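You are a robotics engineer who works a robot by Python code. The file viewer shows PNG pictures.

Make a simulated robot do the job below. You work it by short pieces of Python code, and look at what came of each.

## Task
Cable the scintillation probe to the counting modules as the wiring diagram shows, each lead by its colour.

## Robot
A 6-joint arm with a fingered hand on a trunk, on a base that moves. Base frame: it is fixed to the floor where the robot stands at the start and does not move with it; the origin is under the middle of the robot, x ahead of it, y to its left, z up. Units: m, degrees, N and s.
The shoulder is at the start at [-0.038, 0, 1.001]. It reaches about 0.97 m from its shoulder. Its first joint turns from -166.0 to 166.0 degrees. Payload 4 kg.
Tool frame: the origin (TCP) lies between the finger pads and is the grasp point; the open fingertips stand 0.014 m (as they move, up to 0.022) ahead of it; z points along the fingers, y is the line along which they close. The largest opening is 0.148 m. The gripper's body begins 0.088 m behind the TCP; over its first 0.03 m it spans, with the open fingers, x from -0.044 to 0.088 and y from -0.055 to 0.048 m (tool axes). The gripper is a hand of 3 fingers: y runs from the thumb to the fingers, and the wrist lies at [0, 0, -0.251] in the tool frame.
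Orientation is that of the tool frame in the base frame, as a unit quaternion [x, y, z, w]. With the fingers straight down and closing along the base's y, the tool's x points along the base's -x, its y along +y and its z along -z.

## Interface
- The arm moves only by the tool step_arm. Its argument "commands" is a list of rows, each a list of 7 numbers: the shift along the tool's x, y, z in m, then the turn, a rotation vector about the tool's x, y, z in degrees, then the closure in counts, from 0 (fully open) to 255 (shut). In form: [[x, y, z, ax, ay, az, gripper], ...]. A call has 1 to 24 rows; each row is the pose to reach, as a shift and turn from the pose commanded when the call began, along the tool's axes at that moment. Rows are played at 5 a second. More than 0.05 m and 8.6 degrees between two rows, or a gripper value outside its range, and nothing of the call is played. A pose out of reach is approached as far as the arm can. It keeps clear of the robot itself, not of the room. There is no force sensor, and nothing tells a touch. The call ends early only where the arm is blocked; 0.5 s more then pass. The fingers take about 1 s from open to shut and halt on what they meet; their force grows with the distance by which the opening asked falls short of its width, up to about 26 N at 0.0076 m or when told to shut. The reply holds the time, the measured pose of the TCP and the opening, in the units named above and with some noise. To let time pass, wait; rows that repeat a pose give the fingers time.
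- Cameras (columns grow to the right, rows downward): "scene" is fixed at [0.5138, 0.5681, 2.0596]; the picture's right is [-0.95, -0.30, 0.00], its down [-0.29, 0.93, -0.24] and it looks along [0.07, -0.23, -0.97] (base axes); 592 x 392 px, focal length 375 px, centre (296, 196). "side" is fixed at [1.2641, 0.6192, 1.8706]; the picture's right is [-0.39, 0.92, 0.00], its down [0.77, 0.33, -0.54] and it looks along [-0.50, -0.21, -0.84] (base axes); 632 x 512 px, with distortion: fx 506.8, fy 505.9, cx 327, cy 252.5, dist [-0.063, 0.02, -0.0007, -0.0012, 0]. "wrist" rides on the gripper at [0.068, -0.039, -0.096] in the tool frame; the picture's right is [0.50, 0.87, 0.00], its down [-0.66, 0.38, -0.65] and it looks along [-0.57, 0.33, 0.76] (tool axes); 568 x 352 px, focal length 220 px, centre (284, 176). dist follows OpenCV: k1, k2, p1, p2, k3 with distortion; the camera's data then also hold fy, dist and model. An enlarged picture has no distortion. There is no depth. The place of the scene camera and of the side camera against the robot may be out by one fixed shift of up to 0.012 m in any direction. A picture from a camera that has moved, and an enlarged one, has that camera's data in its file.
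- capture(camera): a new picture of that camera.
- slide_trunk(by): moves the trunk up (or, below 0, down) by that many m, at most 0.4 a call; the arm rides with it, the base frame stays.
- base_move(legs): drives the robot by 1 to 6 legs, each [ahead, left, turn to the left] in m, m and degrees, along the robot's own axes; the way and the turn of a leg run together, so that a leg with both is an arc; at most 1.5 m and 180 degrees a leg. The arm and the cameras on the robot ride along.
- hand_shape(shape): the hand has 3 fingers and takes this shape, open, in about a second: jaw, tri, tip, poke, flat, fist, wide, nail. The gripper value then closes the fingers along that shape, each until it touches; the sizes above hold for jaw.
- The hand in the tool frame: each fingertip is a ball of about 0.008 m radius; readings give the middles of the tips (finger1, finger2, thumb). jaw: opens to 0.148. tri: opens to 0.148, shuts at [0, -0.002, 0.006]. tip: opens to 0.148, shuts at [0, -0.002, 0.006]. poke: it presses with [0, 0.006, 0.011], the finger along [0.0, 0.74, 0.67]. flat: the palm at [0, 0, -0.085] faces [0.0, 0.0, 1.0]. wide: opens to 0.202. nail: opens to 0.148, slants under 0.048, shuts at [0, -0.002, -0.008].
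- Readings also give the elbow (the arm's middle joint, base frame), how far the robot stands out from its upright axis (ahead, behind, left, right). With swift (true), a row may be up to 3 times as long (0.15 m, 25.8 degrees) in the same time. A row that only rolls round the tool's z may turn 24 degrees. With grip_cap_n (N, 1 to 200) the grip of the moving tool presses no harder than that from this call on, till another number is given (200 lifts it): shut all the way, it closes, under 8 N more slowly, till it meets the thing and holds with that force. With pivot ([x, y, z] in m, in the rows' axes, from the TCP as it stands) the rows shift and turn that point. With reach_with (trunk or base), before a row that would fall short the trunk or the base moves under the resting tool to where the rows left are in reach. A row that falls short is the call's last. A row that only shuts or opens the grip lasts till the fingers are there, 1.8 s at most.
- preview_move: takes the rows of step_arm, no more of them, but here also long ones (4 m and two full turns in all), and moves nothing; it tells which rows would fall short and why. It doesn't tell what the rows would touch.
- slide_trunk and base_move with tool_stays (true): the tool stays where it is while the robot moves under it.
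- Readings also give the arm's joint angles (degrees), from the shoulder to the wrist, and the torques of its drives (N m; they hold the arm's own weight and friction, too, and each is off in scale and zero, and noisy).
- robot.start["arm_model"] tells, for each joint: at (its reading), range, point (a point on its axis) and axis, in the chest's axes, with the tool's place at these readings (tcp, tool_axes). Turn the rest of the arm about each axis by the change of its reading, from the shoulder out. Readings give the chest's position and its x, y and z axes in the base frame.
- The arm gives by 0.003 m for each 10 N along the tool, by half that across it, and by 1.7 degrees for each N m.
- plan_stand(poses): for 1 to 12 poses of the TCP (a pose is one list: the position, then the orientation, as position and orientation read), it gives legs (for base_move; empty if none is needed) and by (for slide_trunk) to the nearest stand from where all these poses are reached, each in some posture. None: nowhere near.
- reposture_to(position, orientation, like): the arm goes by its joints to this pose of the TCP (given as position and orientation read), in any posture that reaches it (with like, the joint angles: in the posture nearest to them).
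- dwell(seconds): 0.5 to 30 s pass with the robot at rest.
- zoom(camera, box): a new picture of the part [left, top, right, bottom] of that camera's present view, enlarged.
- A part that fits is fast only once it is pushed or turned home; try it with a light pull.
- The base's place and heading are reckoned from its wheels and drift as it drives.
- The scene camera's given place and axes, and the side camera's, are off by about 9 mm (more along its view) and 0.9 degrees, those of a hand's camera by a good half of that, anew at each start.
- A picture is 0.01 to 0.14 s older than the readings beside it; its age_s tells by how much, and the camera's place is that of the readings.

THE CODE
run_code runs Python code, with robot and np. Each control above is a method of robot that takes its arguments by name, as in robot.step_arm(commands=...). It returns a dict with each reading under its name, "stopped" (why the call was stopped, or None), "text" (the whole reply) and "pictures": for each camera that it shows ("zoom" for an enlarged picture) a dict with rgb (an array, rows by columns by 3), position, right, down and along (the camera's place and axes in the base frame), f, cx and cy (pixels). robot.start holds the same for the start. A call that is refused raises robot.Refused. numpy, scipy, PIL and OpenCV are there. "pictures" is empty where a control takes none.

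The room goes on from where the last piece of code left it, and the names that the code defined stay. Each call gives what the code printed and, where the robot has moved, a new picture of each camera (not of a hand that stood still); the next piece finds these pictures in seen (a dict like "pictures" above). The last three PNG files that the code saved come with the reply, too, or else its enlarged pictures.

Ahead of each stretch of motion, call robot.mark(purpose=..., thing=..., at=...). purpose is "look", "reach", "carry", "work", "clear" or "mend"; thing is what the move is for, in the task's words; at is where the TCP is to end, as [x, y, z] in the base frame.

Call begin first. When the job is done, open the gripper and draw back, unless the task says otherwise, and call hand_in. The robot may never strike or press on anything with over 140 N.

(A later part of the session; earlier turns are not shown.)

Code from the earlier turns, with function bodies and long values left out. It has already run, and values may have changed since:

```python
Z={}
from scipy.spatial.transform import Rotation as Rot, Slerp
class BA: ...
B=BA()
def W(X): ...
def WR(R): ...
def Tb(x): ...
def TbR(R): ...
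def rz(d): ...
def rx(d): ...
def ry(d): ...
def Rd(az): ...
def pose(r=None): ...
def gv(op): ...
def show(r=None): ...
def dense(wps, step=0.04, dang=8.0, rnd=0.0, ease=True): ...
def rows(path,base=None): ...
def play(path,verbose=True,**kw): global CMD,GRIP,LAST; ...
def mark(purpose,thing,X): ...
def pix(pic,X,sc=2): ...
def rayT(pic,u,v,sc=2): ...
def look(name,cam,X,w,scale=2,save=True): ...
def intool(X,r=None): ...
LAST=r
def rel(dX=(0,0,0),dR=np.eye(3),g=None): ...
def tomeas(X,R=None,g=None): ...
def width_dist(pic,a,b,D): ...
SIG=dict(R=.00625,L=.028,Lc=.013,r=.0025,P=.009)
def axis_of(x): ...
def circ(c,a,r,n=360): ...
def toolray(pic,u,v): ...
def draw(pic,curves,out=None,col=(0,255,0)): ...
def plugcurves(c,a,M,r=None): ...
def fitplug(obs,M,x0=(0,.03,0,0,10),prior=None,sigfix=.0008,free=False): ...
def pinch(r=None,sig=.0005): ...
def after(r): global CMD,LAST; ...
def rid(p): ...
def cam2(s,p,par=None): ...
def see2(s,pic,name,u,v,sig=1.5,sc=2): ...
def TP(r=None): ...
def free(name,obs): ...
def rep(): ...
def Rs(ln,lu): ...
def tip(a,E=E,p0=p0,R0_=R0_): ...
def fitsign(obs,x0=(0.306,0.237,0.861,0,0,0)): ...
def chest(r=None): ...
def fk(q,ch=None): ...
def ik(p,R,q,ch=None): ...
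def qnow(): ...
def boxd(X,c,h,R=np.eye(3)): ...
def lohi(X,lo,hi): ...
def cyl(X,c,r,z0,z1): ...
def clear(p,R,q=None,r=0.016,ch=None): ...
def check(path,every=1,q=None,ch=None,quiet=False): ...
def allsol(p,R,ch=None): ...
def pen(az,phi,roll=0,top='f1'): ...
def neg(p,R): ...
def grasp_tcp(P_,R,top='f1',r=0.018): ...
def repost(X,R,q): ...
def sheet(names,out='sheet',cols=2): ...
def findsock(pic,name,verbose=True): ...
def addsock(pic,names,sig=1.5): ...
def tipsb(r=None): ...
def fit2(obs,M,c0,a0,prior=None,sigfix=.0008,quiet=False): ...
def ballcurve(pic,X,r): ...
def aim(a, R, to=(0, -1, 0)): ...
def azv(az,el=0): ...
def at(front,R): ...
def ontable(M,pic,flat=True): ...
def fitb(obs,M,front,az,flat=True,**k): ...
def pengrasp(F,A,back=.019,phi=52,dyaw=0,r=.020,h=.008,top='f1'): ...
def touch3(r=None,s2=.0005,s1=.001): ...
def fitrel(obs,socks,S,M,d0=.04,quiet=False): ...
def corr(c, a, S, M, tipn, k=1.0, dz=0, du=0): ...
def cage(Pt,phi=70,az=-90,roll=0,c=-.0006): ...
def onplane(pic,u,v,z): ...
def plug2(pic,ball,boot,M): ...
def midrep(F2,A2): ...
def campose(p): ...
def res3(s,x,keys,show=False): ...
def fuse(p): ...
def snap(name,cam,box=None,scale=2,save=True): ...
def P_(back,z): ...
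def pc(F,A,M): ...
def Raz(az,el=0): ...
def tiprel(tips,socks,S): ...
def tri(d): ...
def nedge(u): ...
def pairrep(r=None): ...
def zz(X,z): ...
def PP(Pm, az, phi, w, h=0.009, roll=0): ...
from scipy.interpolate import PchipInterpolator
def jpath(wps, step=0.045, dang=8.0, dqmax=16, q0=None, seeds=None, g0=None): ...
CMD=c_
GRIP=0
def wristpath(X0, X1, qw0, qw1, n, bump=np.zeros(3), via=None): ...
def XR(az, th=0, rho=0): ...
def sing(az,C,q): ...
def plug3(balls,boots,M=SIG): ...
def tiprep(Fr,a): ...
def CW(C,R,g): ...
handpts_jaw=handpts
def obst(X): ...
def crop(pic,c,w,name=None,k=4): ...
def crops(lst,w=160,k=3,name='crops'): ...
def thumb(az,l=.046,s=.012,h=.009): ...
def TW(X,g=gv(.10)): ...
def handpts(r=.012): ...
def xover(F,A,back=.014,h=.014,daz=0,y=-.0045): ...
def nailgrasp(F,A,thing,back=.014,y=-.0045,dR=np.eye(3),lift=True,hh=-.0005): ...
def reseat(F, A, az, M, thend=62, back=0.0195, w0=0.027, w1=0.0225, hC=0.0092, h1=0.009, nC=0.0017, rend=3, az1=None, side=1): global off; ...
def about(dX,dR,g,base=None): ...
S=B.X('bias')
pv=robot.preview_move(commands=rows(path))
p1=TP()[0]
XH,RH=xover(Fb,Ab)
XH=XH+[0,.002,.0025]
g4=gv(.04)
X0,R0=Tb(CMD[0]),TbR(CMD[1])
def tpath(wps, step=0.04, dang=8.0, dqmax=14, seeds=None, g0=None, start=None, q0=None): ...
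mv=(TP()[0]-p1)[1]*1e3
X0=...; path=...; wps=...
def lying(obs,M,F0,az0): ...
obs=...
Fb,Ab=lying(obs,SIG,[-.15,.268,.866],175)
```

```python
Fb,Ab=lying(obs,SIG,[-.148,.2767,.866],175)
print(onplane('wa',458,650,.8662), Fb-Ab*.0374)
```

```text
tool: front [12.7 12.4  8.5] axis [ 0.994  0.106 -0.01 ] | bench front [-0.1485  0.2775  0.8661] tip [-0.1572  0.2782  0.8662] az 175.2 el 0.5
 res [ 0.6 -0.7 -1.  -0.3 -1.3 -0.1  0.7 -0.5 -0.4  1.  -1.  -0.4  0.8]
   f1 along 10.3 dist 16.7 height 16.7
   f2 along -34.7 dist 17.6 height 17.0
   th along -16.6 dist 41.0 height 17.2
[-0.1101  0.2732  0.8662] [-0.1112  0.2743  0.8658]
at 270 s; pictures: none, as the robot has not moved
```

```python
def nailgrasp(F,A,thing,back=.014,y=-.0045,dR=np.eye(3),hh=-.0005):
    p,Rm=TP(); R=dR@Rm; X=F-A*back-R@[0,y,0]; X[2]=.86+hh; d=X-p; print('move',(d*1e3).round(1))
    mark('reach',thing,X); h=Rot.from_rotvec(Rot.from_matrix(dR).as_rotvec()*.65).as_matrix()
    rows_=([rel(d*[.65,.65,.05],h)] if np.linalg.norm(d[:2])>.006 else [])+[rel(d*[1,1,.4],dR),rel(d*[1,1,.85],dR),rel(d,dR),rel(d,dR,255),rel(d,dR,255),rel(d,dR,255)]
    play(rows_,grip_cap_n=5,verbose=False); pairrep(); tiprep(F,A)
nailgrasp(Fb,Ab,'blue lead',dR=rz(-5))
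if LAST['grip_width']>.009:
    mark('carry','blue lead',[-.16,.362,.861])
    play([rel([0,0,.008]),rel([-.001,.001,.016]),rel([-.004,.004,.024])]); pairrep()
snap('wa','wrist',[184,60,404,196]); look('ca','scene',[.36,.29,.87],150)
```

```text
move [  1.3  15.5 -15.1]
h [7.  7.1 7.1] pair dist 28.7 r [15.4 15.6 17. ] z [-8.  -8.1 -8.1] w 0.016
   f1 along -0.7 dist 9.9 angle 175
   f2 along -27.2 dist 11.0 angle 174
   th along -14.0 dist 14.6 angle 4
t 272.9 stopped None TCP [-0.1366  0.284   0.8831] z [ 0.002  -0.0004 -1.    ] yaz 86.4 w 0.0142
  cmd-meas mm [-1.6859  0.1872  2.26  ] deg [ 0.0213  0.1126 -0.4007]
  tips [[0.0103, 0.0071, -0.0092], [-0.0106, 0.007, -0.0081], [-0.0003, -0.0166, -0.0092]] q [44.2, 41.3, 0.0, 98.0, 6.7, 36.9, 135.2] tau [1.3, -23.68, -0.27, -4.59, -0.01, 0.01, 0.07]
h [32.3 31.2 32.3] pair dist 25.8 r [12.5 12.7 16.6] z [-9.2 -8.1 -9.2] w 0.0142
at 273 s; pictures: scene, wrist, side, wa.png, ca.png
```

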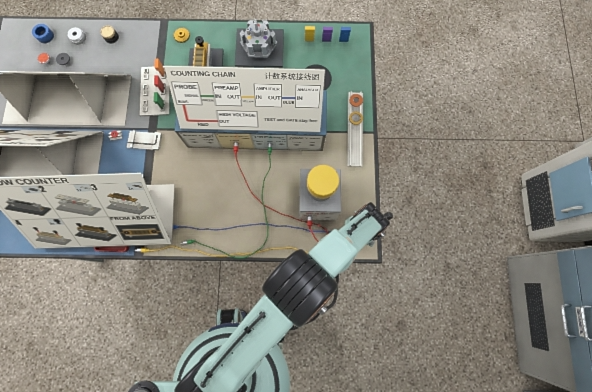

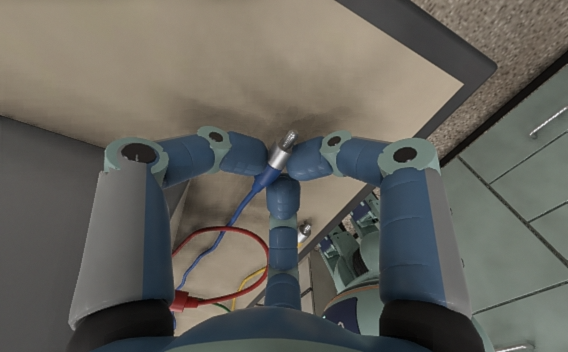

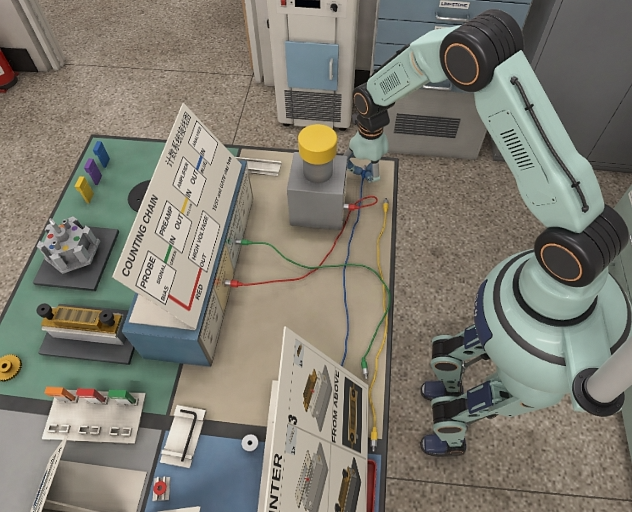

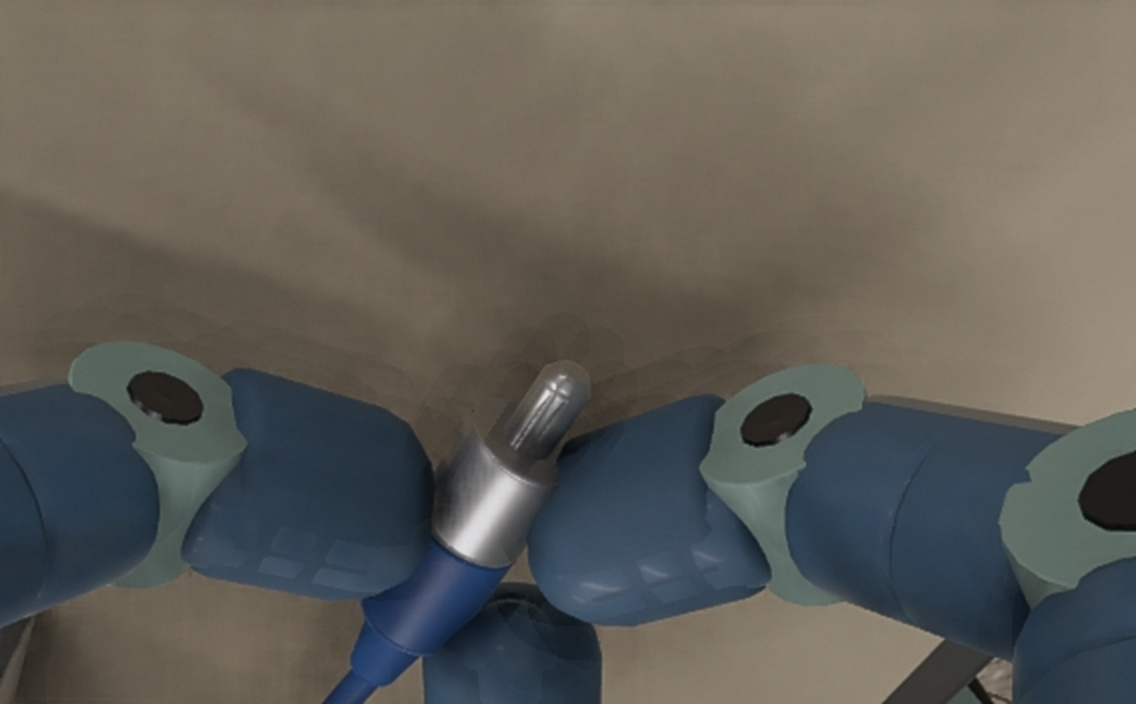

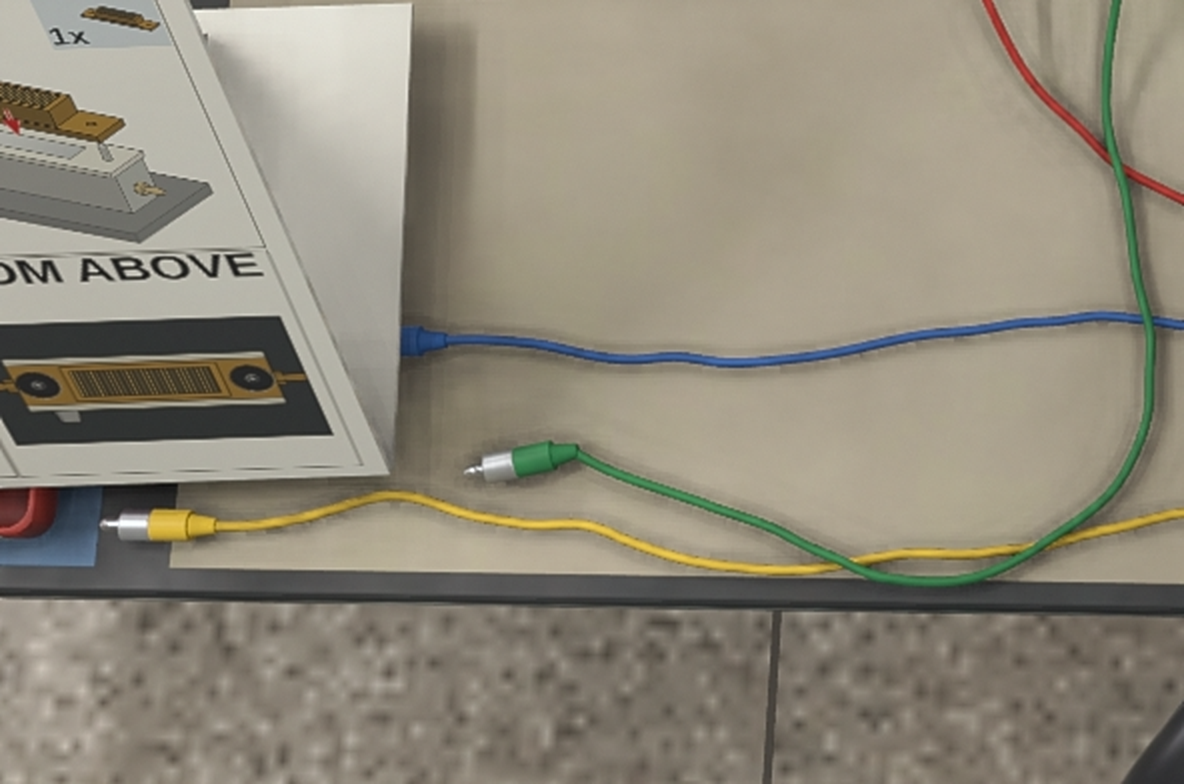

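```python
off=np.array([0,.001,.0022])
uS=-.192; Cst=np.array([uS,nedge(uS)-.0045,.86+.0165])
wps=[(np.array([-.160,.315,.895]),XR(170),255),(np.array([-.205,.358,.905]),XR(167),255),(np.array([-.236,.370,.906]),XR(166),255),(np.array([-.215,.364,.895]),XR(166),255),CW(Cst+[-.002,0,.006],XR(172),255),CW(Cst,XR(174),255)]
path=dense(wps,step=.022,dang=8,rnd=.7); qe=check(path,3)
mark('carry','blue lead',Cst-[0,0,.008])
play(path); pairrep()
snap('wa','wrist',[184,60,404,196]); look('sa','side',[-.1,.33,.87],170); look('ca','scene',[.2,.29,.87],240)
```

```text
0 [-0.144  0.292  0.888] [ 45.  41.  99.   7.  37. 136.] dq 1 
3 [-0.182  0.336  0.9  ] [ 52.  40.  99.   7.  38. 135.] dq 2 
6 [-0.228  0.368  0.902] [ 57.  42.  95.   7.  41. 132.] dq 2 
9 [-0.192  0.366  0.871] [ 55.  42. 101.   8.  34. 125.] dq 2 
rows 10 max dq 4 {'table': (10, 'f270', 9), 'bin': (249, 'f270', 0), 'diag': (272, 'f270', 0), 'probe': (35, 'palm', 0), 'sign': (478, 'fore', 0)}
t 275.4 stopped None TCP [-0.1923  0.3631  0.8693] z [ 0.0024  0.0016 -1.    ] yaz 84.1 w 0.0141
  cmd-meas mm [0.3393 2.9122 1.4   ] deg [-0.089   0.1354 -0.0978]
  tips [[0.0103, 0.0071, -0.0092], [-0.0106, 0.007, -0.0081], [-0.0003, -0.0166, -0.0092]] q [54.5, 42.5, 0.0, 100.5, 8.2, 34.1, 125.7] tau [1.64, -23.31, -0.37, -4.33, 0.27, 0.03, 0.03]
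h [18.5 17.4 18.5] pair dist 25.8 r [12.5 12.7 16.6] z [-9.2 -8.1 -9.2] w 0.0141
at 276 s; pictures: scene, wrist, side, wa.png, sa.png, ca.png
```

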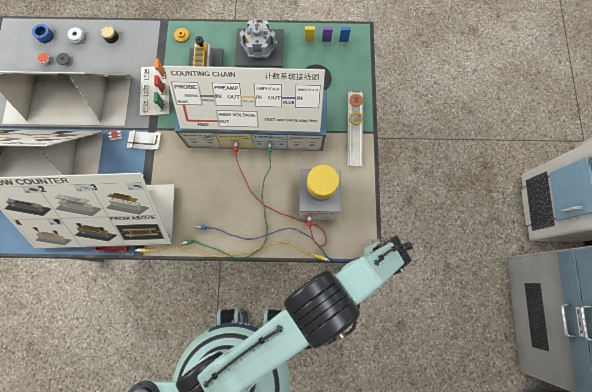

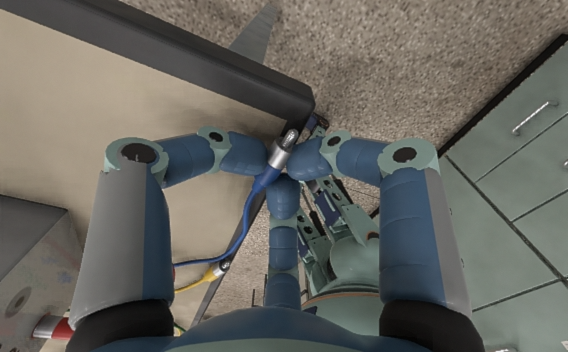

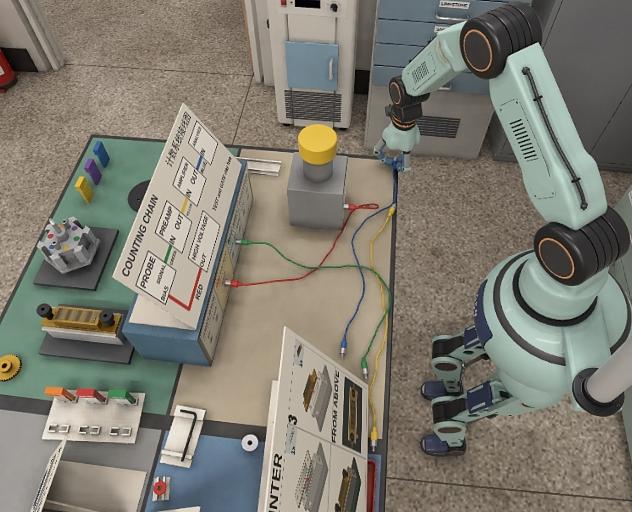

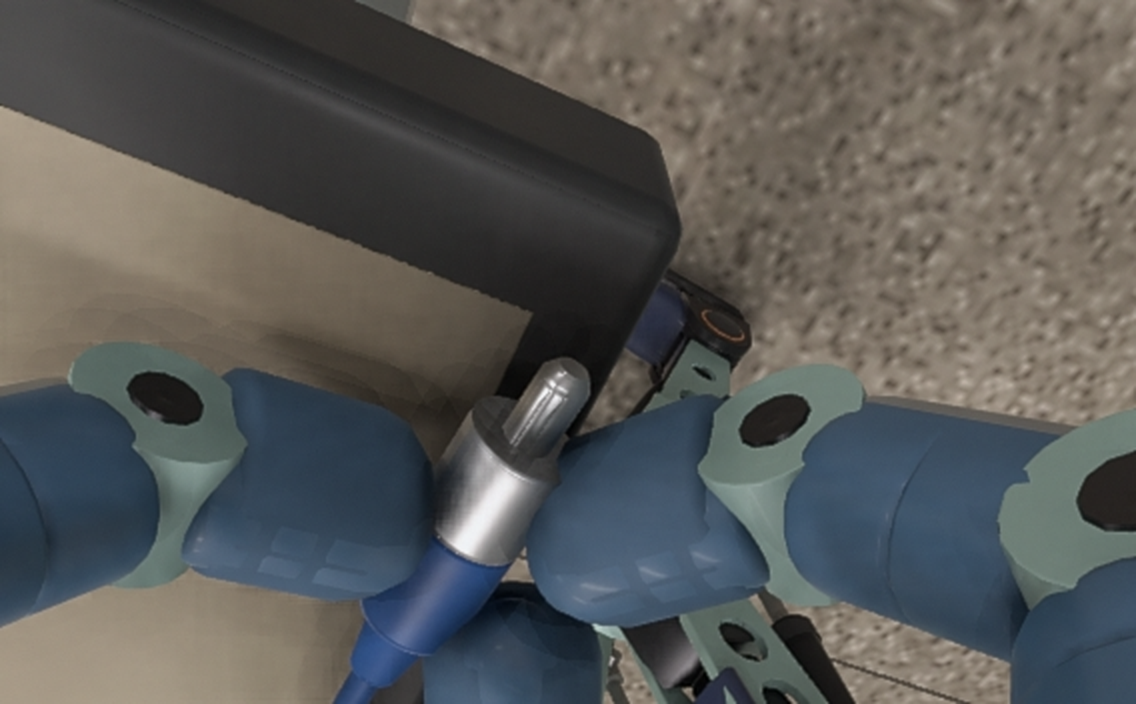

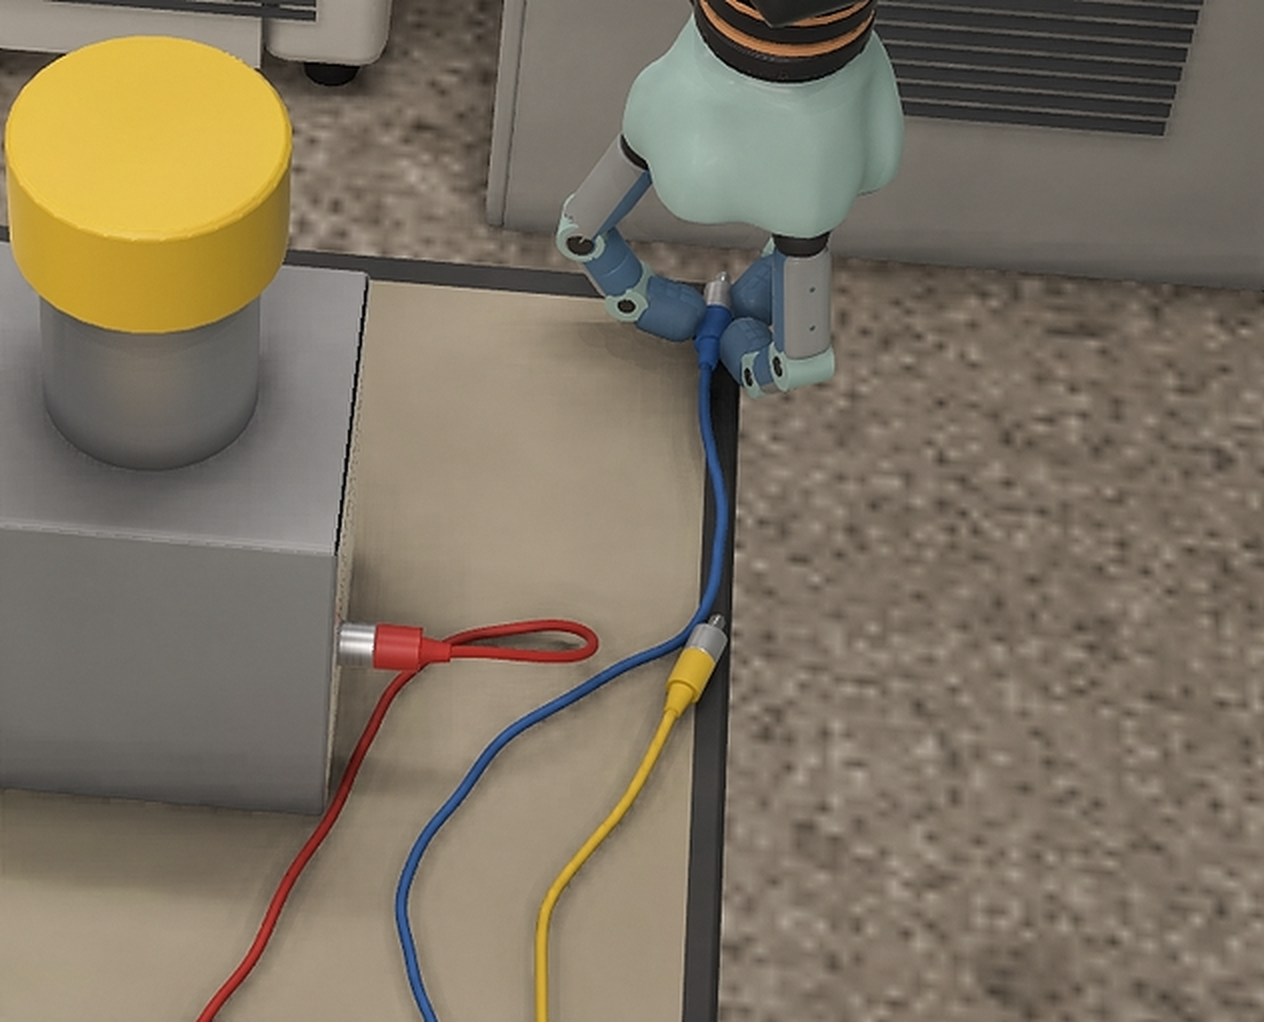

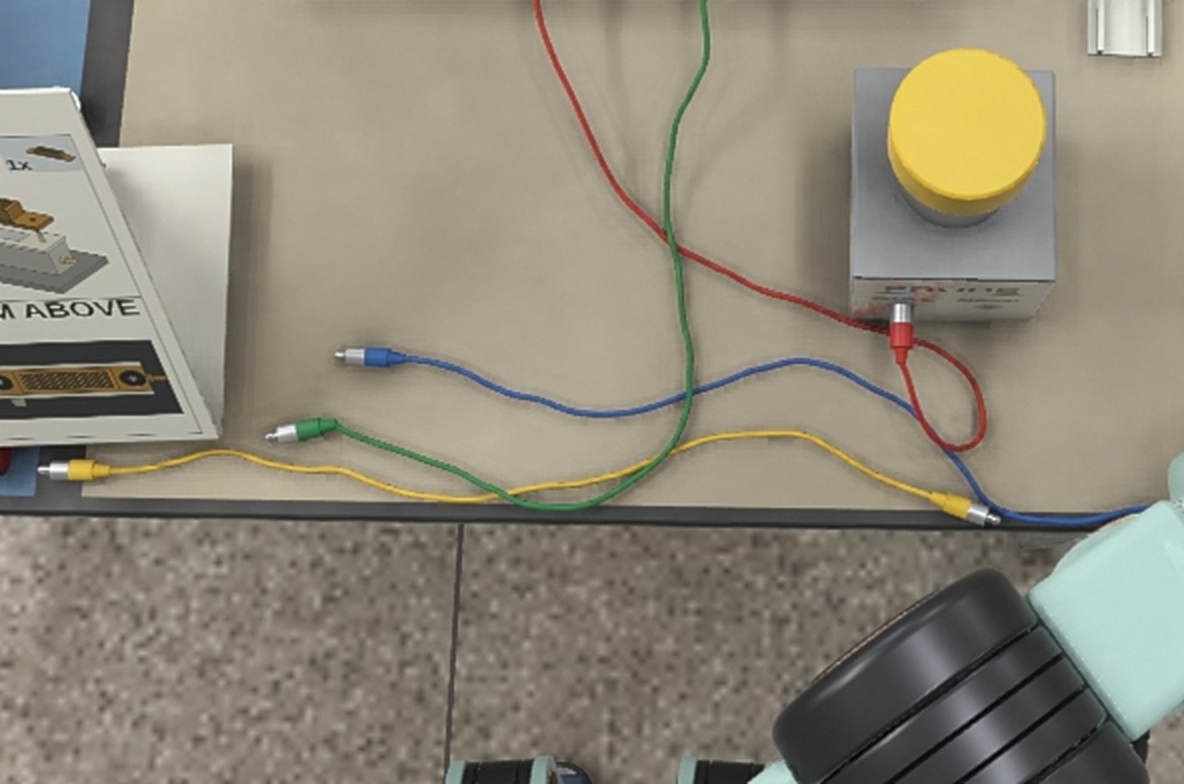

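```python
p,R=TP(); look('sb','side',p,70)
obs=[('wa','ball',560,388),('wa','front',520,477),('wa','front',483,445),('wa','front',500,397),('wa','col',460,556),('wa','col',490,567),('wa','rear',375,630),('wa','rear',410,653),('wa','body',452,447),('wa','body',540,510),('wa','body',470,617)]
c,a=fit2(obs,SIG,[.013,-.004,-.008],[1,0,0],lambda c,a:[(c[2]+.0085)/.001])
print([pix('sb',p+R@(c+a*s)).round(0) for s in (.0063,-.012,-.0272,-.0374)])
```

```text
tool: front [15.7 -6.  -6.6] axis [ 0.998 -0.003 -0.066] | bench front [-0.2083  0.3594  0.8755] tip [-0.217   0.3603  0.876 ] az 174.3 el 3.6
 res [-1.4  0.4 -0.8  0.6 -0.1 -1.7 -0.4  0.5 -0.8  0.5 -3.1 -5.  -0.6  1.9]
   f1 along -5.3 dist 13.4 height 3.0
   f2 along -26.2 dist 13.3 height 3.2
   th along -15.8 dist 11.3 height 3.6
[array([610., 375.]), array([593., 466.]), array([579., 543.]), array([569., 595.])]
at 276 s; pictures: sb.png
```

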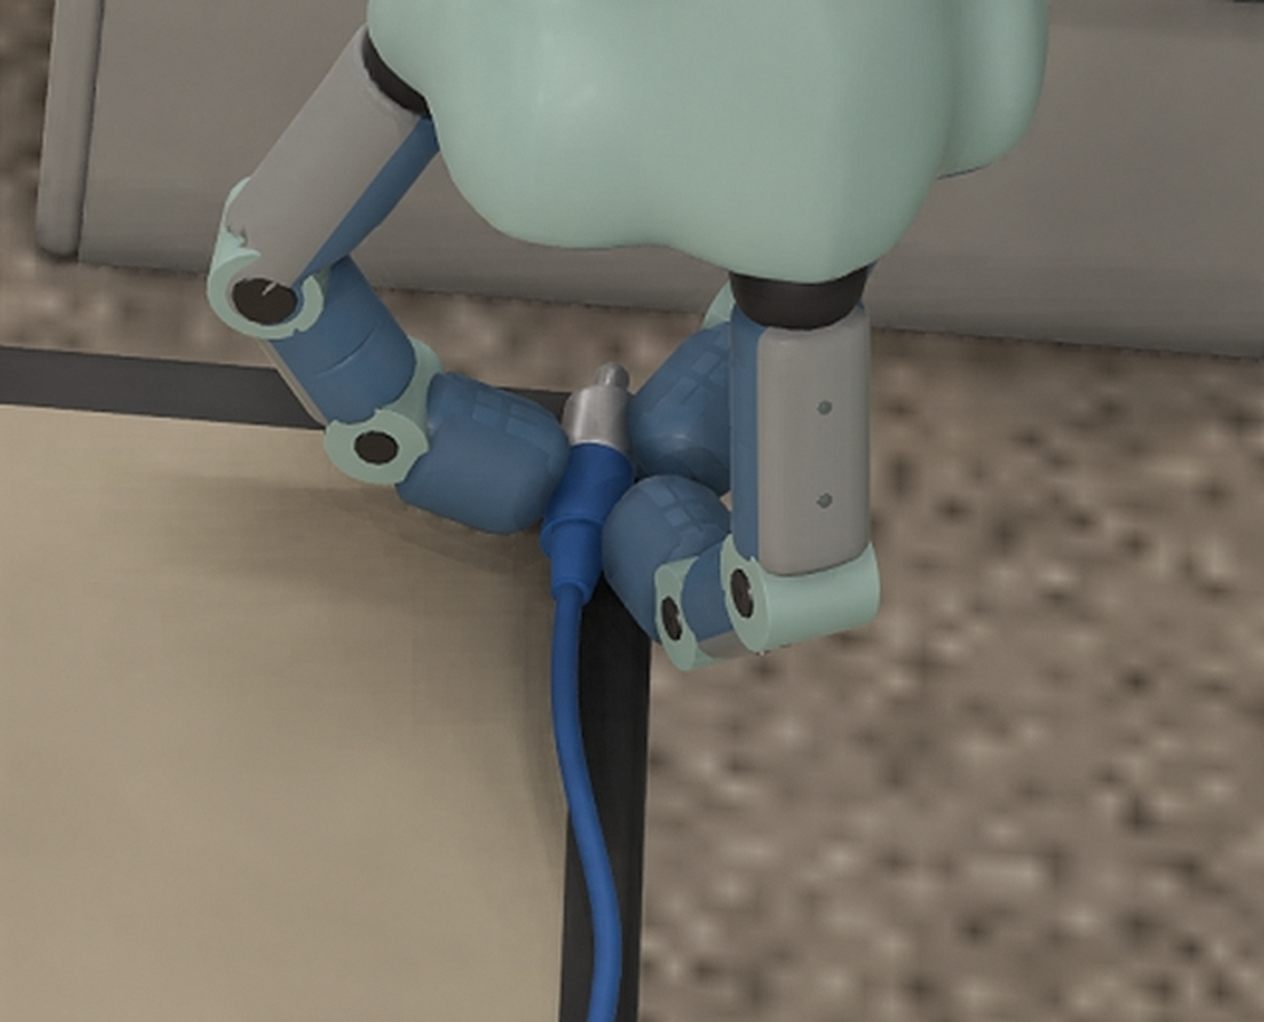

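```python
dR=rz(-3); d=np.array([-.004,.0040,-.0092])
mark('carry','blue lead',TP()[0]+d)
path=[rel(d*[.7,.7,.4],rz(-2)),rel(d*[1,1,.85],dR),rel(d,dR),rel(d,dR,gv(.034)),rel(d,dR,gv(.034))]
play(path); pairrep()
p,R=TP(); snap('wa','wrist',[184,60,404,196]); look('sa','side',p+[.05,0,0],110)
```

```text
t 277.5 stopped None TCP [-0.1963  0.3668  0.8597] z [ 0.0044  0.001  -1.    ] yaz 81.1 w 0.0349
  cmd-meas mm [0.2986 3.1581 1.8   ] deg [-0.0593  0.2493 -0.1093]
  tips [[0.0217, 0.0123, -0.0079], [-0.0217, 0.0131, -0.0078], [-0.0001, -0.0269, -0.0077]] q [55.1, 43.8, 0.0, 100.1, 8.6, 33.3, 127.6] tau [0.81, -22.91, -0.34, -4.16, 0.14, -0.06, 0.09]
h [7.5 7.6 7.4] pair dist 45.5 r [24.9 25.3 26.9] z [-7.9 -7.8 -7.7] w 0.0349
at 277 s; pictures: scene, wrist, side, wa.png, sa.png
```

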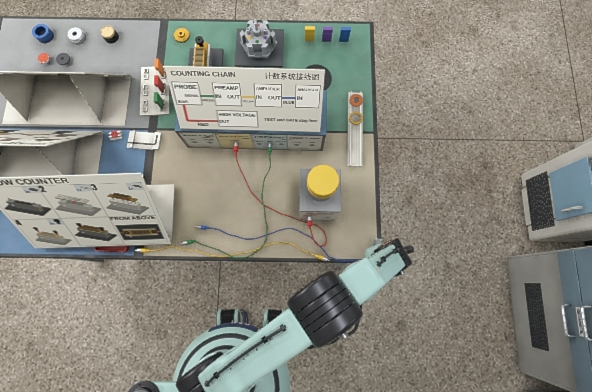

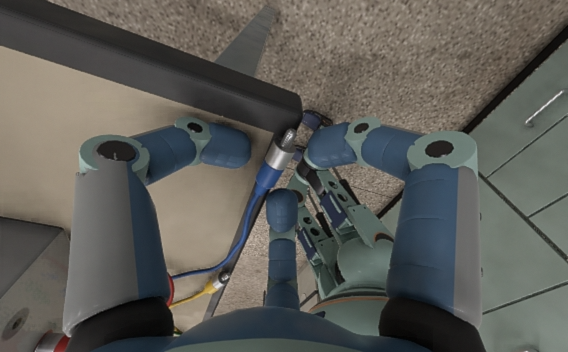

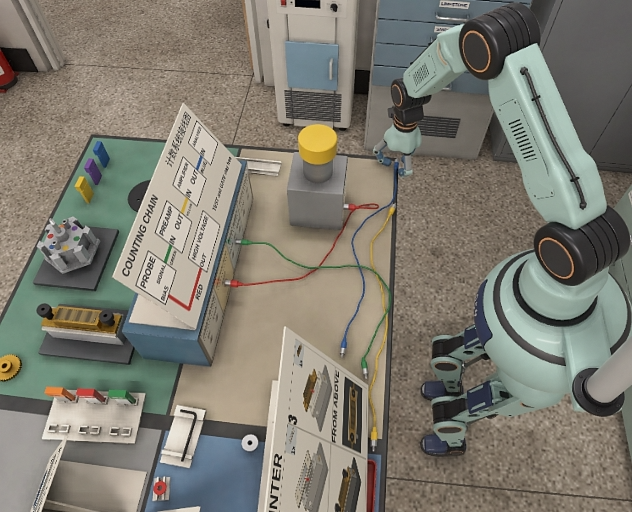

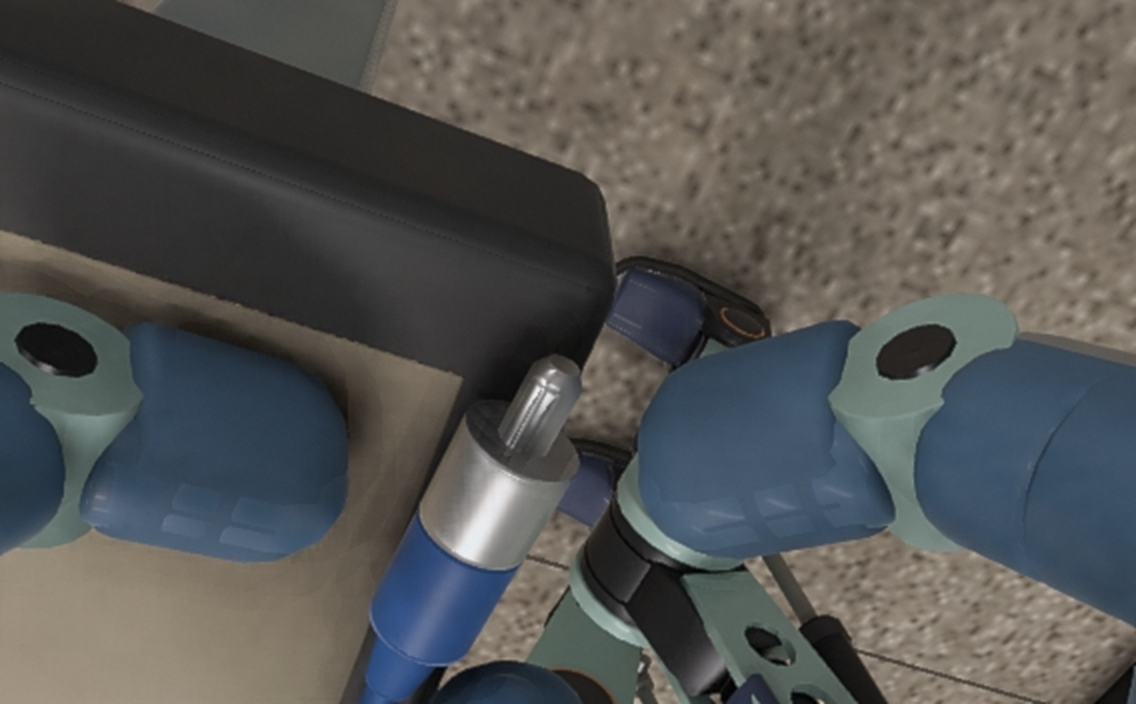

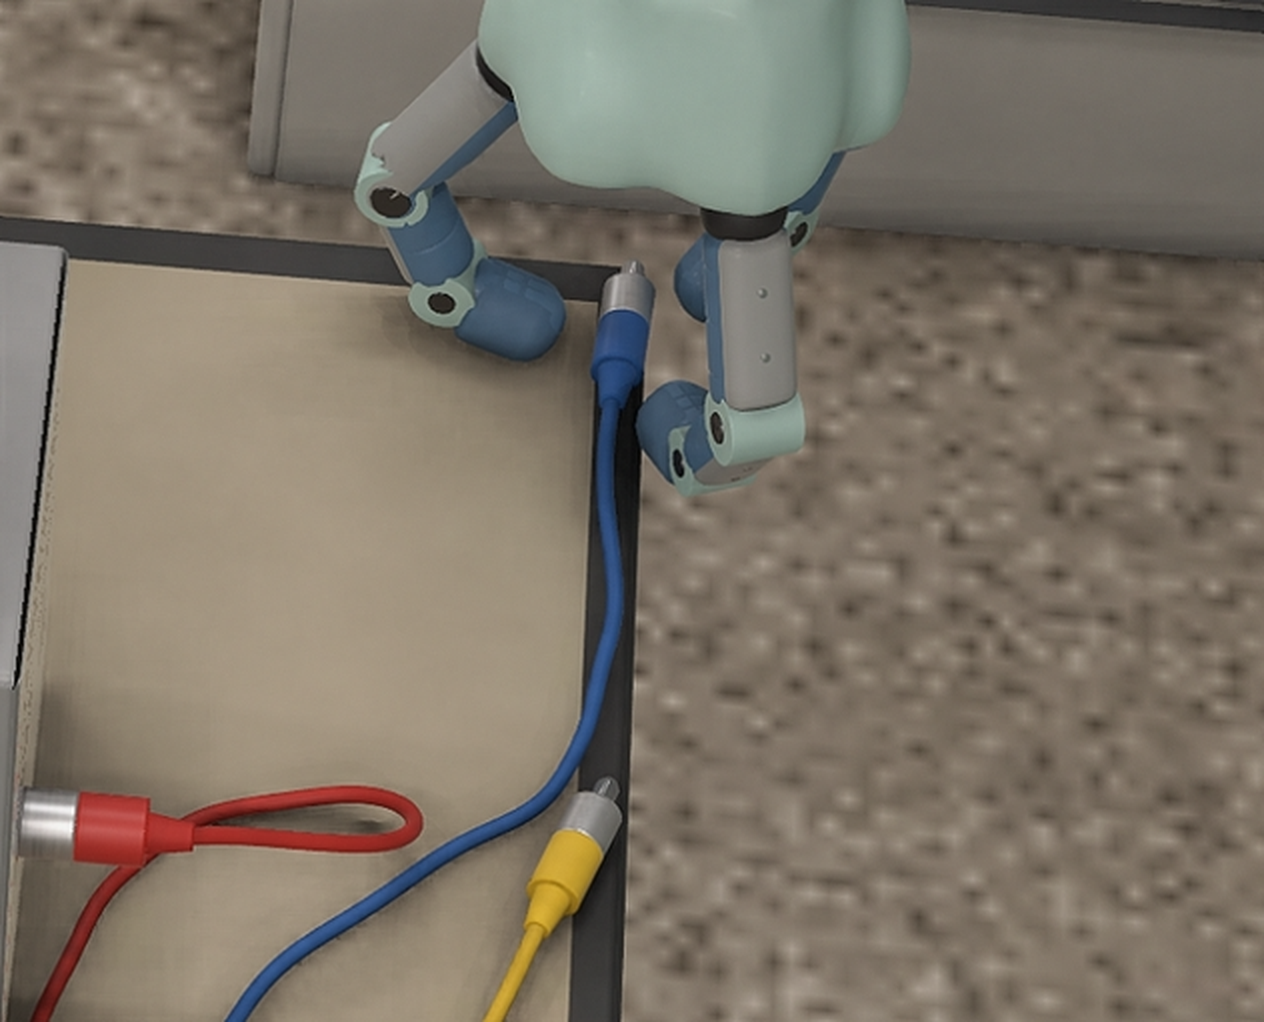

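```python
obs=[('wa','ball',552,383),('wa','front',530,479),('wa','front',480,455),('wa','front',495,401),('wa','col',450,557),('wa','col',495,570),('wa','rear',385,647),('wa','rear',425,665),('wa','body',440,467),('wa','body',553,515),('wa','body',480,612),('wa','body',392,575),
('sa','ball',634,270),('sa','body',598,335),('sa','body',648,335)]
Fb,Ab=lying(obs,SIG,[-.212,.365,.866],175)
for s in (0,.012,.023): x=Fb-Ab*s; print(s,x.round(4),'inboard %.1f'%((nedge(x[0])-x[1])*1e3))
for pic,uv in (('wa',(600,335)),('sa',(636,620)),('sa',(622,980))):
    e=onplane(pic,*uv,.86); print(pic,e.round(4),'vs model',round((e[1]-nedge(e[0]))*1e3,1))
handpts=handpts_jaw
SA=B.X('an in'); print(SA)
def penpose(F,A,phi,roll,sp,rp=.0146,dl=0):
    # thumb on top; the line between the two fingers crosses the plug's axis sp behind its front
    az=np.degrees(np.arctan2(A[1],A[0])); R=pen(az,phi,roll,'th'); Pm=F-A*sp
    return Pm-R@np.array([0,rp/2+dl,.006]),R
X,R=penpose(SA,np.array([0,-1.,0]),45,0,.023); print(R.round(2))
for roll in (-80,80):
    X,R=penpose(SA,np.array([0,-1.,0]),45,roll,.023); print(roll,R[:,2].round(2))
for phi in (46,44,42,40,38):
  for roll in (72,78,84):
    X,R=penpose(SA,np.array([0,-1.,0]),phi,roll,.0235); c=clear(X,R,None,.0135); print('alpha',90-phi,'roll',roll,R[:,2].round(2),{k:c[k] for k in ('table','bin','probe')})
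```

```text
tool: front [15.3 -6.2 -6.4] axis [ 0.996 -0.086 -0.008] | bench front [-0.2124  0.3642  0.8662] tip [-0.2211  0.3648  0.8662] az 176.0 el 0.2
 res [-2.4  0.4 -1.3  0.   1.9 -0.8  0.8 -0.5  0.6 -1.1 -1.   0.3 -7.  -3.6 -0.2 -0.8  0.1 -0.8 -1.9 -0.3 -0.4  0.2 -0.1  0.4]
   f1 along 4.8 dist 19.0 height 1.5
   f2 along -38.5 dist 16.1 height 1.7
   th along -13.6 dist 22.0 height 1.3
0 [-0.2124  0.3642  0.8662] inboard 5.2
0.012 [-0.2004  0.3634  0.8662] inboard 6.1
0.023 [-0.1894  0.3626  0.8661] inboard 6.9
wa [-0.2225  0.3685  0.86  ] vs model -0.8
sa [-0.1148  0.37    0.86  ] vs model 0.0
sa [-0.0104  0.3704  0.86  ] vs model -0.2
[0.     0.     0.9137]
[[-1.    0.    0.  ]
 [ 0.    0.71 -0.71]
 [-0.   -0.71 -0.71]]
-80 [ 0.7  -0.71 -0.12]
80 [-0.7  -0.71 -0.12]
alpha 44 roll 72 [-0.66 -0.72 -0.21] {'table': (12, 'f150'), 'bin': (1, 'f270'), 'probe': (1, 'palm')}
alpha 44 roll 78 [-0.68 -0.72 -0.14] {'table': (9, 'f150'), 'bin': (1, 'f270'), 'probe': (4, 'palm')}
alpha 44 roll 84 [-0.69 -0.72 -0.07] {'table': (6, 'f150'), 'bin': (1, 'f270'), 'probe': (5, 'palm')}
alpha 46 roll 72 [-0.68 -0.69 -0.22] {'table': (13, 'f150'), 'bin': (0, 'f270'), 'probe': (4, 'palm')}
alpha 46 roll 78 [-0.7  -0.69 -0.15] {'table': (10, 'f150'), 'bin': (0, 'f270'), 'probe': (7, 'palm')}
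alpha 46 roll 84 [-0.72 -0.69 -0.08] {'table': (7, 'f150'), 'bin': (0, 'f270'), 'probe': (9, 'palm')}
alpha 48 roll 72 [-0.71 -0.67 -0.23] {'table': (13, 'f150'), 'bin': (-1, 'f270'), 'probe': (7, 'palm')}
alpha 48 roll 78 [-0.73 -0.67 -0.15] {'table': (10, 'f150'), 'bin': (-1, 'f270'), 'probe': (10, 'palm')}
alpha 48 roll 84 [-0.74 -0.67 -0.08] {'table': (7, 'f150'), 'bin': (-1, 'f270'), 'probe': (12, 'palm')}
alpha 50 roll 72 [-0.73 -0.64 -0.24] {'table': (14, 'f150'), 'bin': (-1, 'f270'), 'probe': (10, 'palm')}
alpha 50 roll 78 [-0.75 -0.64 -0.16] {'table': (10, 'f150'), 'bin': (-1, 'f270'), 'probe': (13, 'palm')}
alpha 50 roll 84 [-0.76 -0.64 -0.08] {'table': (7, 'f150'), 'bin': (-1, 'f270'), 'probe': (15, 'palm')}
alpha 52 roll 72 [-0.75 -0.62 -0.24] {'table': (14, 'f150'), 'bin': (-3, 'f270'), 'probe': (12, 'palm')}
alpha 52 roll 78 [-0.77 -0.62 -0.16] {'table': (10, 'f150'), 'bin': (-3, 'f270'), 'probe': (16, 'palm')}
alpha 52 roll 84 [-0.78 -0.62 -0.08] {'table': (7, 'f150'), 'bin': (-3, 'f270'), 'probe': (18, 'palm')}
at 277 s; pictures: none, as the robot has not moved
```

```python
PHI=45; ROLL=-20
def pick(F,A,dn=.003,delta=.00075,sp=.0235):
    X,R=penpose(F,A,PHI,ROLL,sp,.01645); up=-R[:,1]-A*(-R[:,1]@A); up/=np.linalg.norm(up)
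    return X-up*delta+[0,dn,0],R,up
XG,RG,UP=pick(Fb,Ab); print(XG,RG.round(2),UP)
for r_ in (.023,.01645,.0146):
    T=np.array([[.866*r_,.5*r_,.006],[-.866*r_,.5*r_,.006],[0,-r_,.006]])@RG.T+XG; print(r_,'h',((T[:,2]-.86)*1e3).round(1),'outboard',((T[:,1]-nedge(-.19))*1e3).round(1))
for sd in ([35,41,130,50,-46,-150],[35,41,130,-130,46,30]):
    q,e=ik(XG,RG,sd); print(q.round(0),e,clear(XG,RG,q,.023))
qG=q
XA,RA=penpose(SA,np.array([0,-1.,0]),45,77,.0235)
for sd in ([10,55,110,45,-85,95],[10,55,110,-135,85,-85]):
    q,e=ik(XA,RA,sd); print(q.round(0),e,clear(XA,RA,q,.0135))
```

```text
[-0.1903  0.3689  0.8749] [[ 0.06  0.69 -0.72]
 [ 0.94 -0.29 -0.19]
 [-0.34 -0.66 -0.66]] [0.027  0.3421 0.9393]
0.023 h [-3.6 10.1 26.2] outboard [ 13.5 -23.8   4.9]
0.01645 h [ 0.6 10.3 21.8] outboard [  9.2 -17.5   3. ]
0.0146 h [ 1.7 10.4 20.6] outboard [  7.9 -15.8   2.4]
[  43.   42.  132.   32.  -45. -150.] 1.0914970497567101e-07 {'table': (2, 'tip'), 'bin': (335, 'f150'), 'diag': (360, 'f150'), 'probe': (102, 'f150'), 'sign': (408, 'wrist')}
[  43.   42.  132. -149.   45.   30.] 1.1100671070728133e-07 {'table': (2, 'tip'), 'bin': (335, 'f150'), 'diag': (360, 'f150'), 'probe': (102, 'f150'), 'sign': (408, 'wrist')}
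[  6.  58. 102.  42. -70.  91.] 6.271141007192913e-08 {'table': (10, 'f150'), 'bin': (1, 'f270'), 'diag': (53, 'cam'), 'probe': (5, 'palm'), 'sign': (192, 'fore')}
[   6.   58.  102. -138.   70.  -89.] 6.275770897682445e-08 {'table': (10, 'f150'), 'bin': (1, 'f270'), 'diag': (53, 'cam'), 'probe': (5, 'palm'), 'sign': (192, 'fore')}
at 277 s; pictures: none, as the robot has not moved
```

```python
mark('clear','blue lead',TP()[0]+[0,0,.055])
play([rel([0,0,.008]),rel([0,0,.03],g=gv(.05)),rel([.004,0,.055],g=gv(.07))],verbose=False)
r=robot.hand_shape(shape='jaw'); c_=CMD; after(r); CMD=c_; GRIP=0; SHAPE='jaw'; handpts=handpts_jaw
off=np.array([.0003,.002,.002]); g3=gv(.030)
XHV=XG+off+UP*.016
wps=[(np.array([-.19,.378,.922]),None,gv(.06)),(XG+off+UP*.034,RG,g3),(XHV,RG,g3)]
qm=wristpath(wps[0][0],wps[0][0],np.array([-70,24,80.]),np.array([-70,24,80.]),[0]); wps[0]=(wps[0][0],qm[0][1],wps[0][2])
path=tpath(wps,step=.03,seeds={0:qm[0][2],1:qG},dqmax=14); qe=check(path,1)
pv=robot.preview_move(commands=rows(path)); print(pv['text'][:300])
```

```text
clock: 279.5
position: [0.3253, 0.4407, 0.9138]
orientation: [-0.074, 0.997, 0.002, 0.002]
grip_width: 0.142
shape: jaw
fingertips: [[0.0701, 0.0417, 0.0056], [-0.0698, 0.0403, 0.0054], [-0.0003, -0.0807, 0.0057]]
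joint angles: [55.4, 37.4, 0.0, 100.9, 7.5, 38.9, 128.6]
joint torques: [1.0, -22.68, -0.47, -4.42, 0.15, -0.05, 0.04]
elbow: [0.4865, 0.6246, 1.4096]
trunk travel left (down, up): [-0.3, 0.017]
robot x, y, heading: [0.6422, 0.8411, -71.5]
stands out: [0.371, 0.26, 0.349, 0.525]
chest position: [0.624, 0.883, 1.1559]
chest axes: [[0.3136, -0.9444, -0.099], [0.9491, 0.3151, 0.0], [0.0312, -0.094, 0.9951]]
t 279.5 stopped None TCP [-0.1935  0.367   0.9138] z [ 0.0048  0.003  -1.    ] yaz 81.1 w 0.142
  cmd-meas mm [0. 0. 0.] deg [0. 0. 0.]
  tips [[0.0701, 0.0417, 0.0056], [-0.0698, 0.0403, 0.0054], [-0.0003, -0.0807, 0.0057]] q [55.4, 37.4, 0.0, 100.9, 7.5, 38.9, 128.6] tau [1.0, -22.68, -0.47, -4.42, 0.15, -0.05, 0.04]
base in bench [0.2285 0.6545 0.    ] -88.88042897596088
0 [-0.192  0.37   0.917] [ 55.  36. 102.   5.  38. 127.] dq 2 
1 [-0.192  0.371  0.918] [ 54.  36. 103.   1.  36. 125.] dq 4 
2 [-0.192  0.371  0.918] [ 52.  35. 105.  -3.  34. 122.] dq 4 
3 [-0.192  0.372  0.919] [ 51.  35. 106.  -8.  33. 119.] dq 4 
4 [-0.191  0.372  0.919] [ 50.  34. 107. -12.  32. 116.] dq 4 
5 [-0.191  0.373  0.92 ] [ 49.  34. 108. -17.  30. 114.] dq 5 
6 [-0.191  0.373  0.92 ] [ 49.  33. 109. -21.  29. 111.] dq 5 
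7 [-0.191  0.374  0.921] [ 48.  33. 110. -26.  28. 108.] dq 5 
8 [-0.191  0.374  0.921] [ 47.  33. 111. -31.  28. 105.] dq 5 
9 [-0.191  0.375  0.921] [ 46.  33. 112. -35.  27. 102.] dq 5 
10 [-0.191  0.375  0.922] [ 46.  32. 113. -40.  26.  99.] dq 5 
11 [-0.191  0.376  0.922] [ 45.  32. 114. -44.  25.  96.] dq 5 
12 [-0.19   0.376  0.922] [ 45.  32. 115. -49.  25.  93.] dq 5 
13 [-0.19   0.377  0.922] [ 44.  32. 116. -54.  25.  90.] dq 5 
14 [-0.19   0.377  0.922] [ 44.  32. 117. -58.  24.  87.] dq 5 
15 [-0.19   0.377  0.922] [ 44.  32. 118. -63.  24.  84.] dq 5 
16 [-0.19   0.378  0.922] [ 43.  32. 119. -68.  24.  81.] dq 5 
17 [-0.19   0.378  0.922] [ 43.  32. 120. -72.  24.  79.] dq 5 
18 [-0.19   0.378  0.922] [ 43.  32. 121. -77.  24.  76.] dq 5 
19 [-0.19   0.379  0.922] [ 42.  32. 122. -82.  25.  73.] dq 5 
20 [-0.19   0.379  0.922] [ 42.  32. 122. -86.  25.  70.] dq 5 
21 [-0.19   0.379  0.921] [ 42.  32. 123. -91.  26.  67.] dq 5 
22 [-0.19   0.38   0.921] [ 41.  32. 124. -96.  27.  64.] dq 5 
23 [-0.19   0.38   0.921] [  41.   32.  125. -100.   27.   61.] dq 5 
24 [-0.19   0.38   0.921] [  41.   32.  126. -105.   28.   57.] dq 5 
25 [-0.189  0.38   0.92 ] [  41.   32.  127. -110.   29.   54.] dq 5 
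26 [-0.189  0.381  0.92 ] [  41.   32.  128. -114.   30.   51.] dq 5 
27 [-0.189  0.381  0.919] [  41.   33.  129. -119.   32.   48.] dq 5 
28 [-0.189  0.381  0.919] [  41.   33.  131. -124.   33.   45.] dq 5 
29 [-0.189  0.381  0.918] [  42.   33.  132. -129.   34.   42.] dq 5 
30 [-0.189  0.382  0.917] [  42.   33.  133. -134.   36.   38.] dq 5 
31 [-0.189  0.382  0.915] [  43.   34.  134. -139.   37.   35.] dq 5 
32 [-0.189  0.382  0.913] [  44.   34.  135. -145.   40.   31.] dq 5 
33 [-0.189  0.381  0.904] [  44.   36.  135. -149.   43.   29.] dq 4 
34 [-0.19   0.376  0.892] [  44.   39.  134. -149.   44.   30.] dq 2 
rows 35 max dq 5 {'table': (16, 'tip', 34), 'bin': (276, 'cam', 10), 'diag': (287, 'cam', 11), 'probe': (41, 'cam', 12), 'sign': (413, 'wrist', 34)}
Traceback (most recent call last):
  File "code243", line 9, in <module>
    pv=robot.preview_move(commands=rows(path)); print(pv['text'][:300])
Refused: the rows must be a list of 1 to 24 entries
at 279 s; pictures: scene, wrist, side
```

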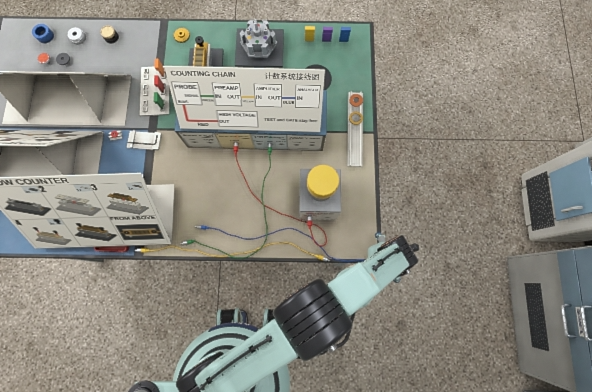

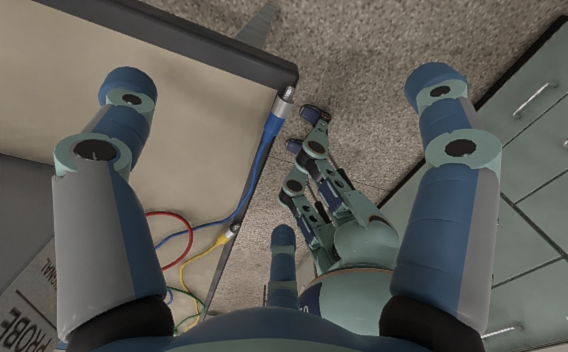

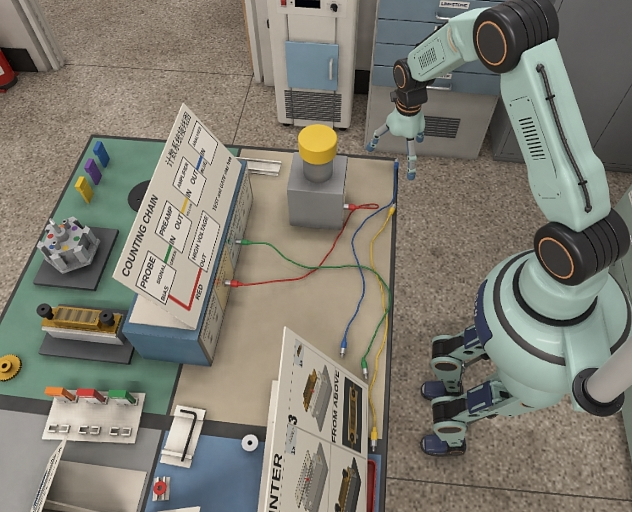

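```python
X0,R0=Tb(CMD[0]),TbR(CMD[1]); q0=qnow()
ang=np.cumsum([11,22,22,22,22,22,22,22,15]); 
rollp=[(X0,R0@rz(-a_),min(g3,g3*(i+1)/6)) for i,a_ in enumerate(ang)]
q1=check(rollp,4,quiet=True); print(q1.round(0))
qm=wristpath(np.array([-.19,.378,.915]),np.array([-.19,.378,.915]),np.array([-75,22,-8.]),np.array([-75,22,-8.]),[0])
wps=[(qm[0][0],qm[0][1],g3),(XG+off+UP*.030,RG,g3),(XHV,RG,g3)]
path=tpath(wps,step=.03,seeds={0:qm[0][2],1:qG},dqmax=15,start=rollp[-1][:2],q0=q1,g0=g3); qe=check(path,1,q=q1)
```

```text
rows 9 max dq 22 {'table': (42, 'tip', 0), 'bin': (297, 'cam', 4), 'diag': (309, 'cam', 4), 'probe': (73, 'cam', 4), 'sign': (528, 'cam', 6)}
[ 55.  37. 102.   8.  38. -51.]
0 [-0.192  0.371  0.916] [ 54.  36. 103.   3.  36. -49.] dq 5 
1 [-0.192  0.372  0.916] [ 52.  35. 106.  -7.  33. -43.] dq 10 
2 [-0.191  0.373  0.916] [ 49.  34. 108. -18.  29. -38.] dq 11 
3 [-0.191  0.374  0.916] [ 47.  33. 111. -30.  26. -31.] dq 12 
4 [-0.191  0.376  0.916] [ 46.  33. 114. -42.  24. -25.] dq 13 
5 [-0.19   0.377  0.916] [ 45.  32. 117. -56.  23. -18.] dq 13 
6 [-0.19   0.378  0.915] [ 44.  32. 119. -69.  22. -11.] dq 14 
7 [-0.19   0.378  0.915] [ 43.  32. 122. -83.  22.  -4.] dq 14 
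8 [-0.19   0.379  0.914] [ 42.  32. 124. -96.  24.   2.] dq 13 
9 [-0.19   0.38   0.914] [  42.   33.  126. -108.   27.    8.] dq 12 
10 [-0.189  0.38   0.913] [  42.   33.  129. -121.   31.   14.] dq 13 
11 [-0.189  0.381  0.911] [  42.   34.  132. -135.   35.   20.] dq 14 
12 [-0.189  0.381  0.905] [  44.   36.  135. -149.   43.   29.] dq 14 
13 [-0.19   0.376  0.892] [  44.   39.  134. -149.   44.   30.] dq 2 
rows 14 max dq 14 {'table': (16, 'tip', 13), 'bin': (322, 'wrist', 5), 'diag': (331, 'wrist', 5), 'probe': (94, 'palm', 5), 'sign': (413, 'wrist', 13)}
at 279 s; pictures: none, as the robot has not moved
```

```python
mark('reach','blue lead',XG)
play(rollp,verbose=False,grip_cap_n=200); play(path); pairrep()
snap('wa','wrist',[184,60,404,196]); look('sa','side',Fb,80); look('ca','scene',Fb,70)
```

```text
t 285.5 stopped None TCP [-0.1903  0.3749  0.889 ] z [-0.7214 -0.1897 -0.666 ] yaz -22.6 w 0.03
  cmd-meas mm [0.7783 1.4241 2.9046] deg [-0.2295  0.0652  0.0082]
  tips [[0.0198, 0.0106, 0.0064], [-0.0205, 0.0116, 0.0069], [-0.0004, -0.0225, 0.0069]] q [43.5, 39.2, 0.0, 133.6, -148.7, 43.5, 29.4] tau [0.73, -19.35, -0.07, -2.24, 0.08, 0.6, 0.07]
h [11.  23.6 39.5] pair dist 39.6 r [22.5 23.6 22.5] z [6.4 6.9 6.9] w 0.03
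at 285 s; pictures: scene, wrist, side, wa.png, sa.png, ca.png
```

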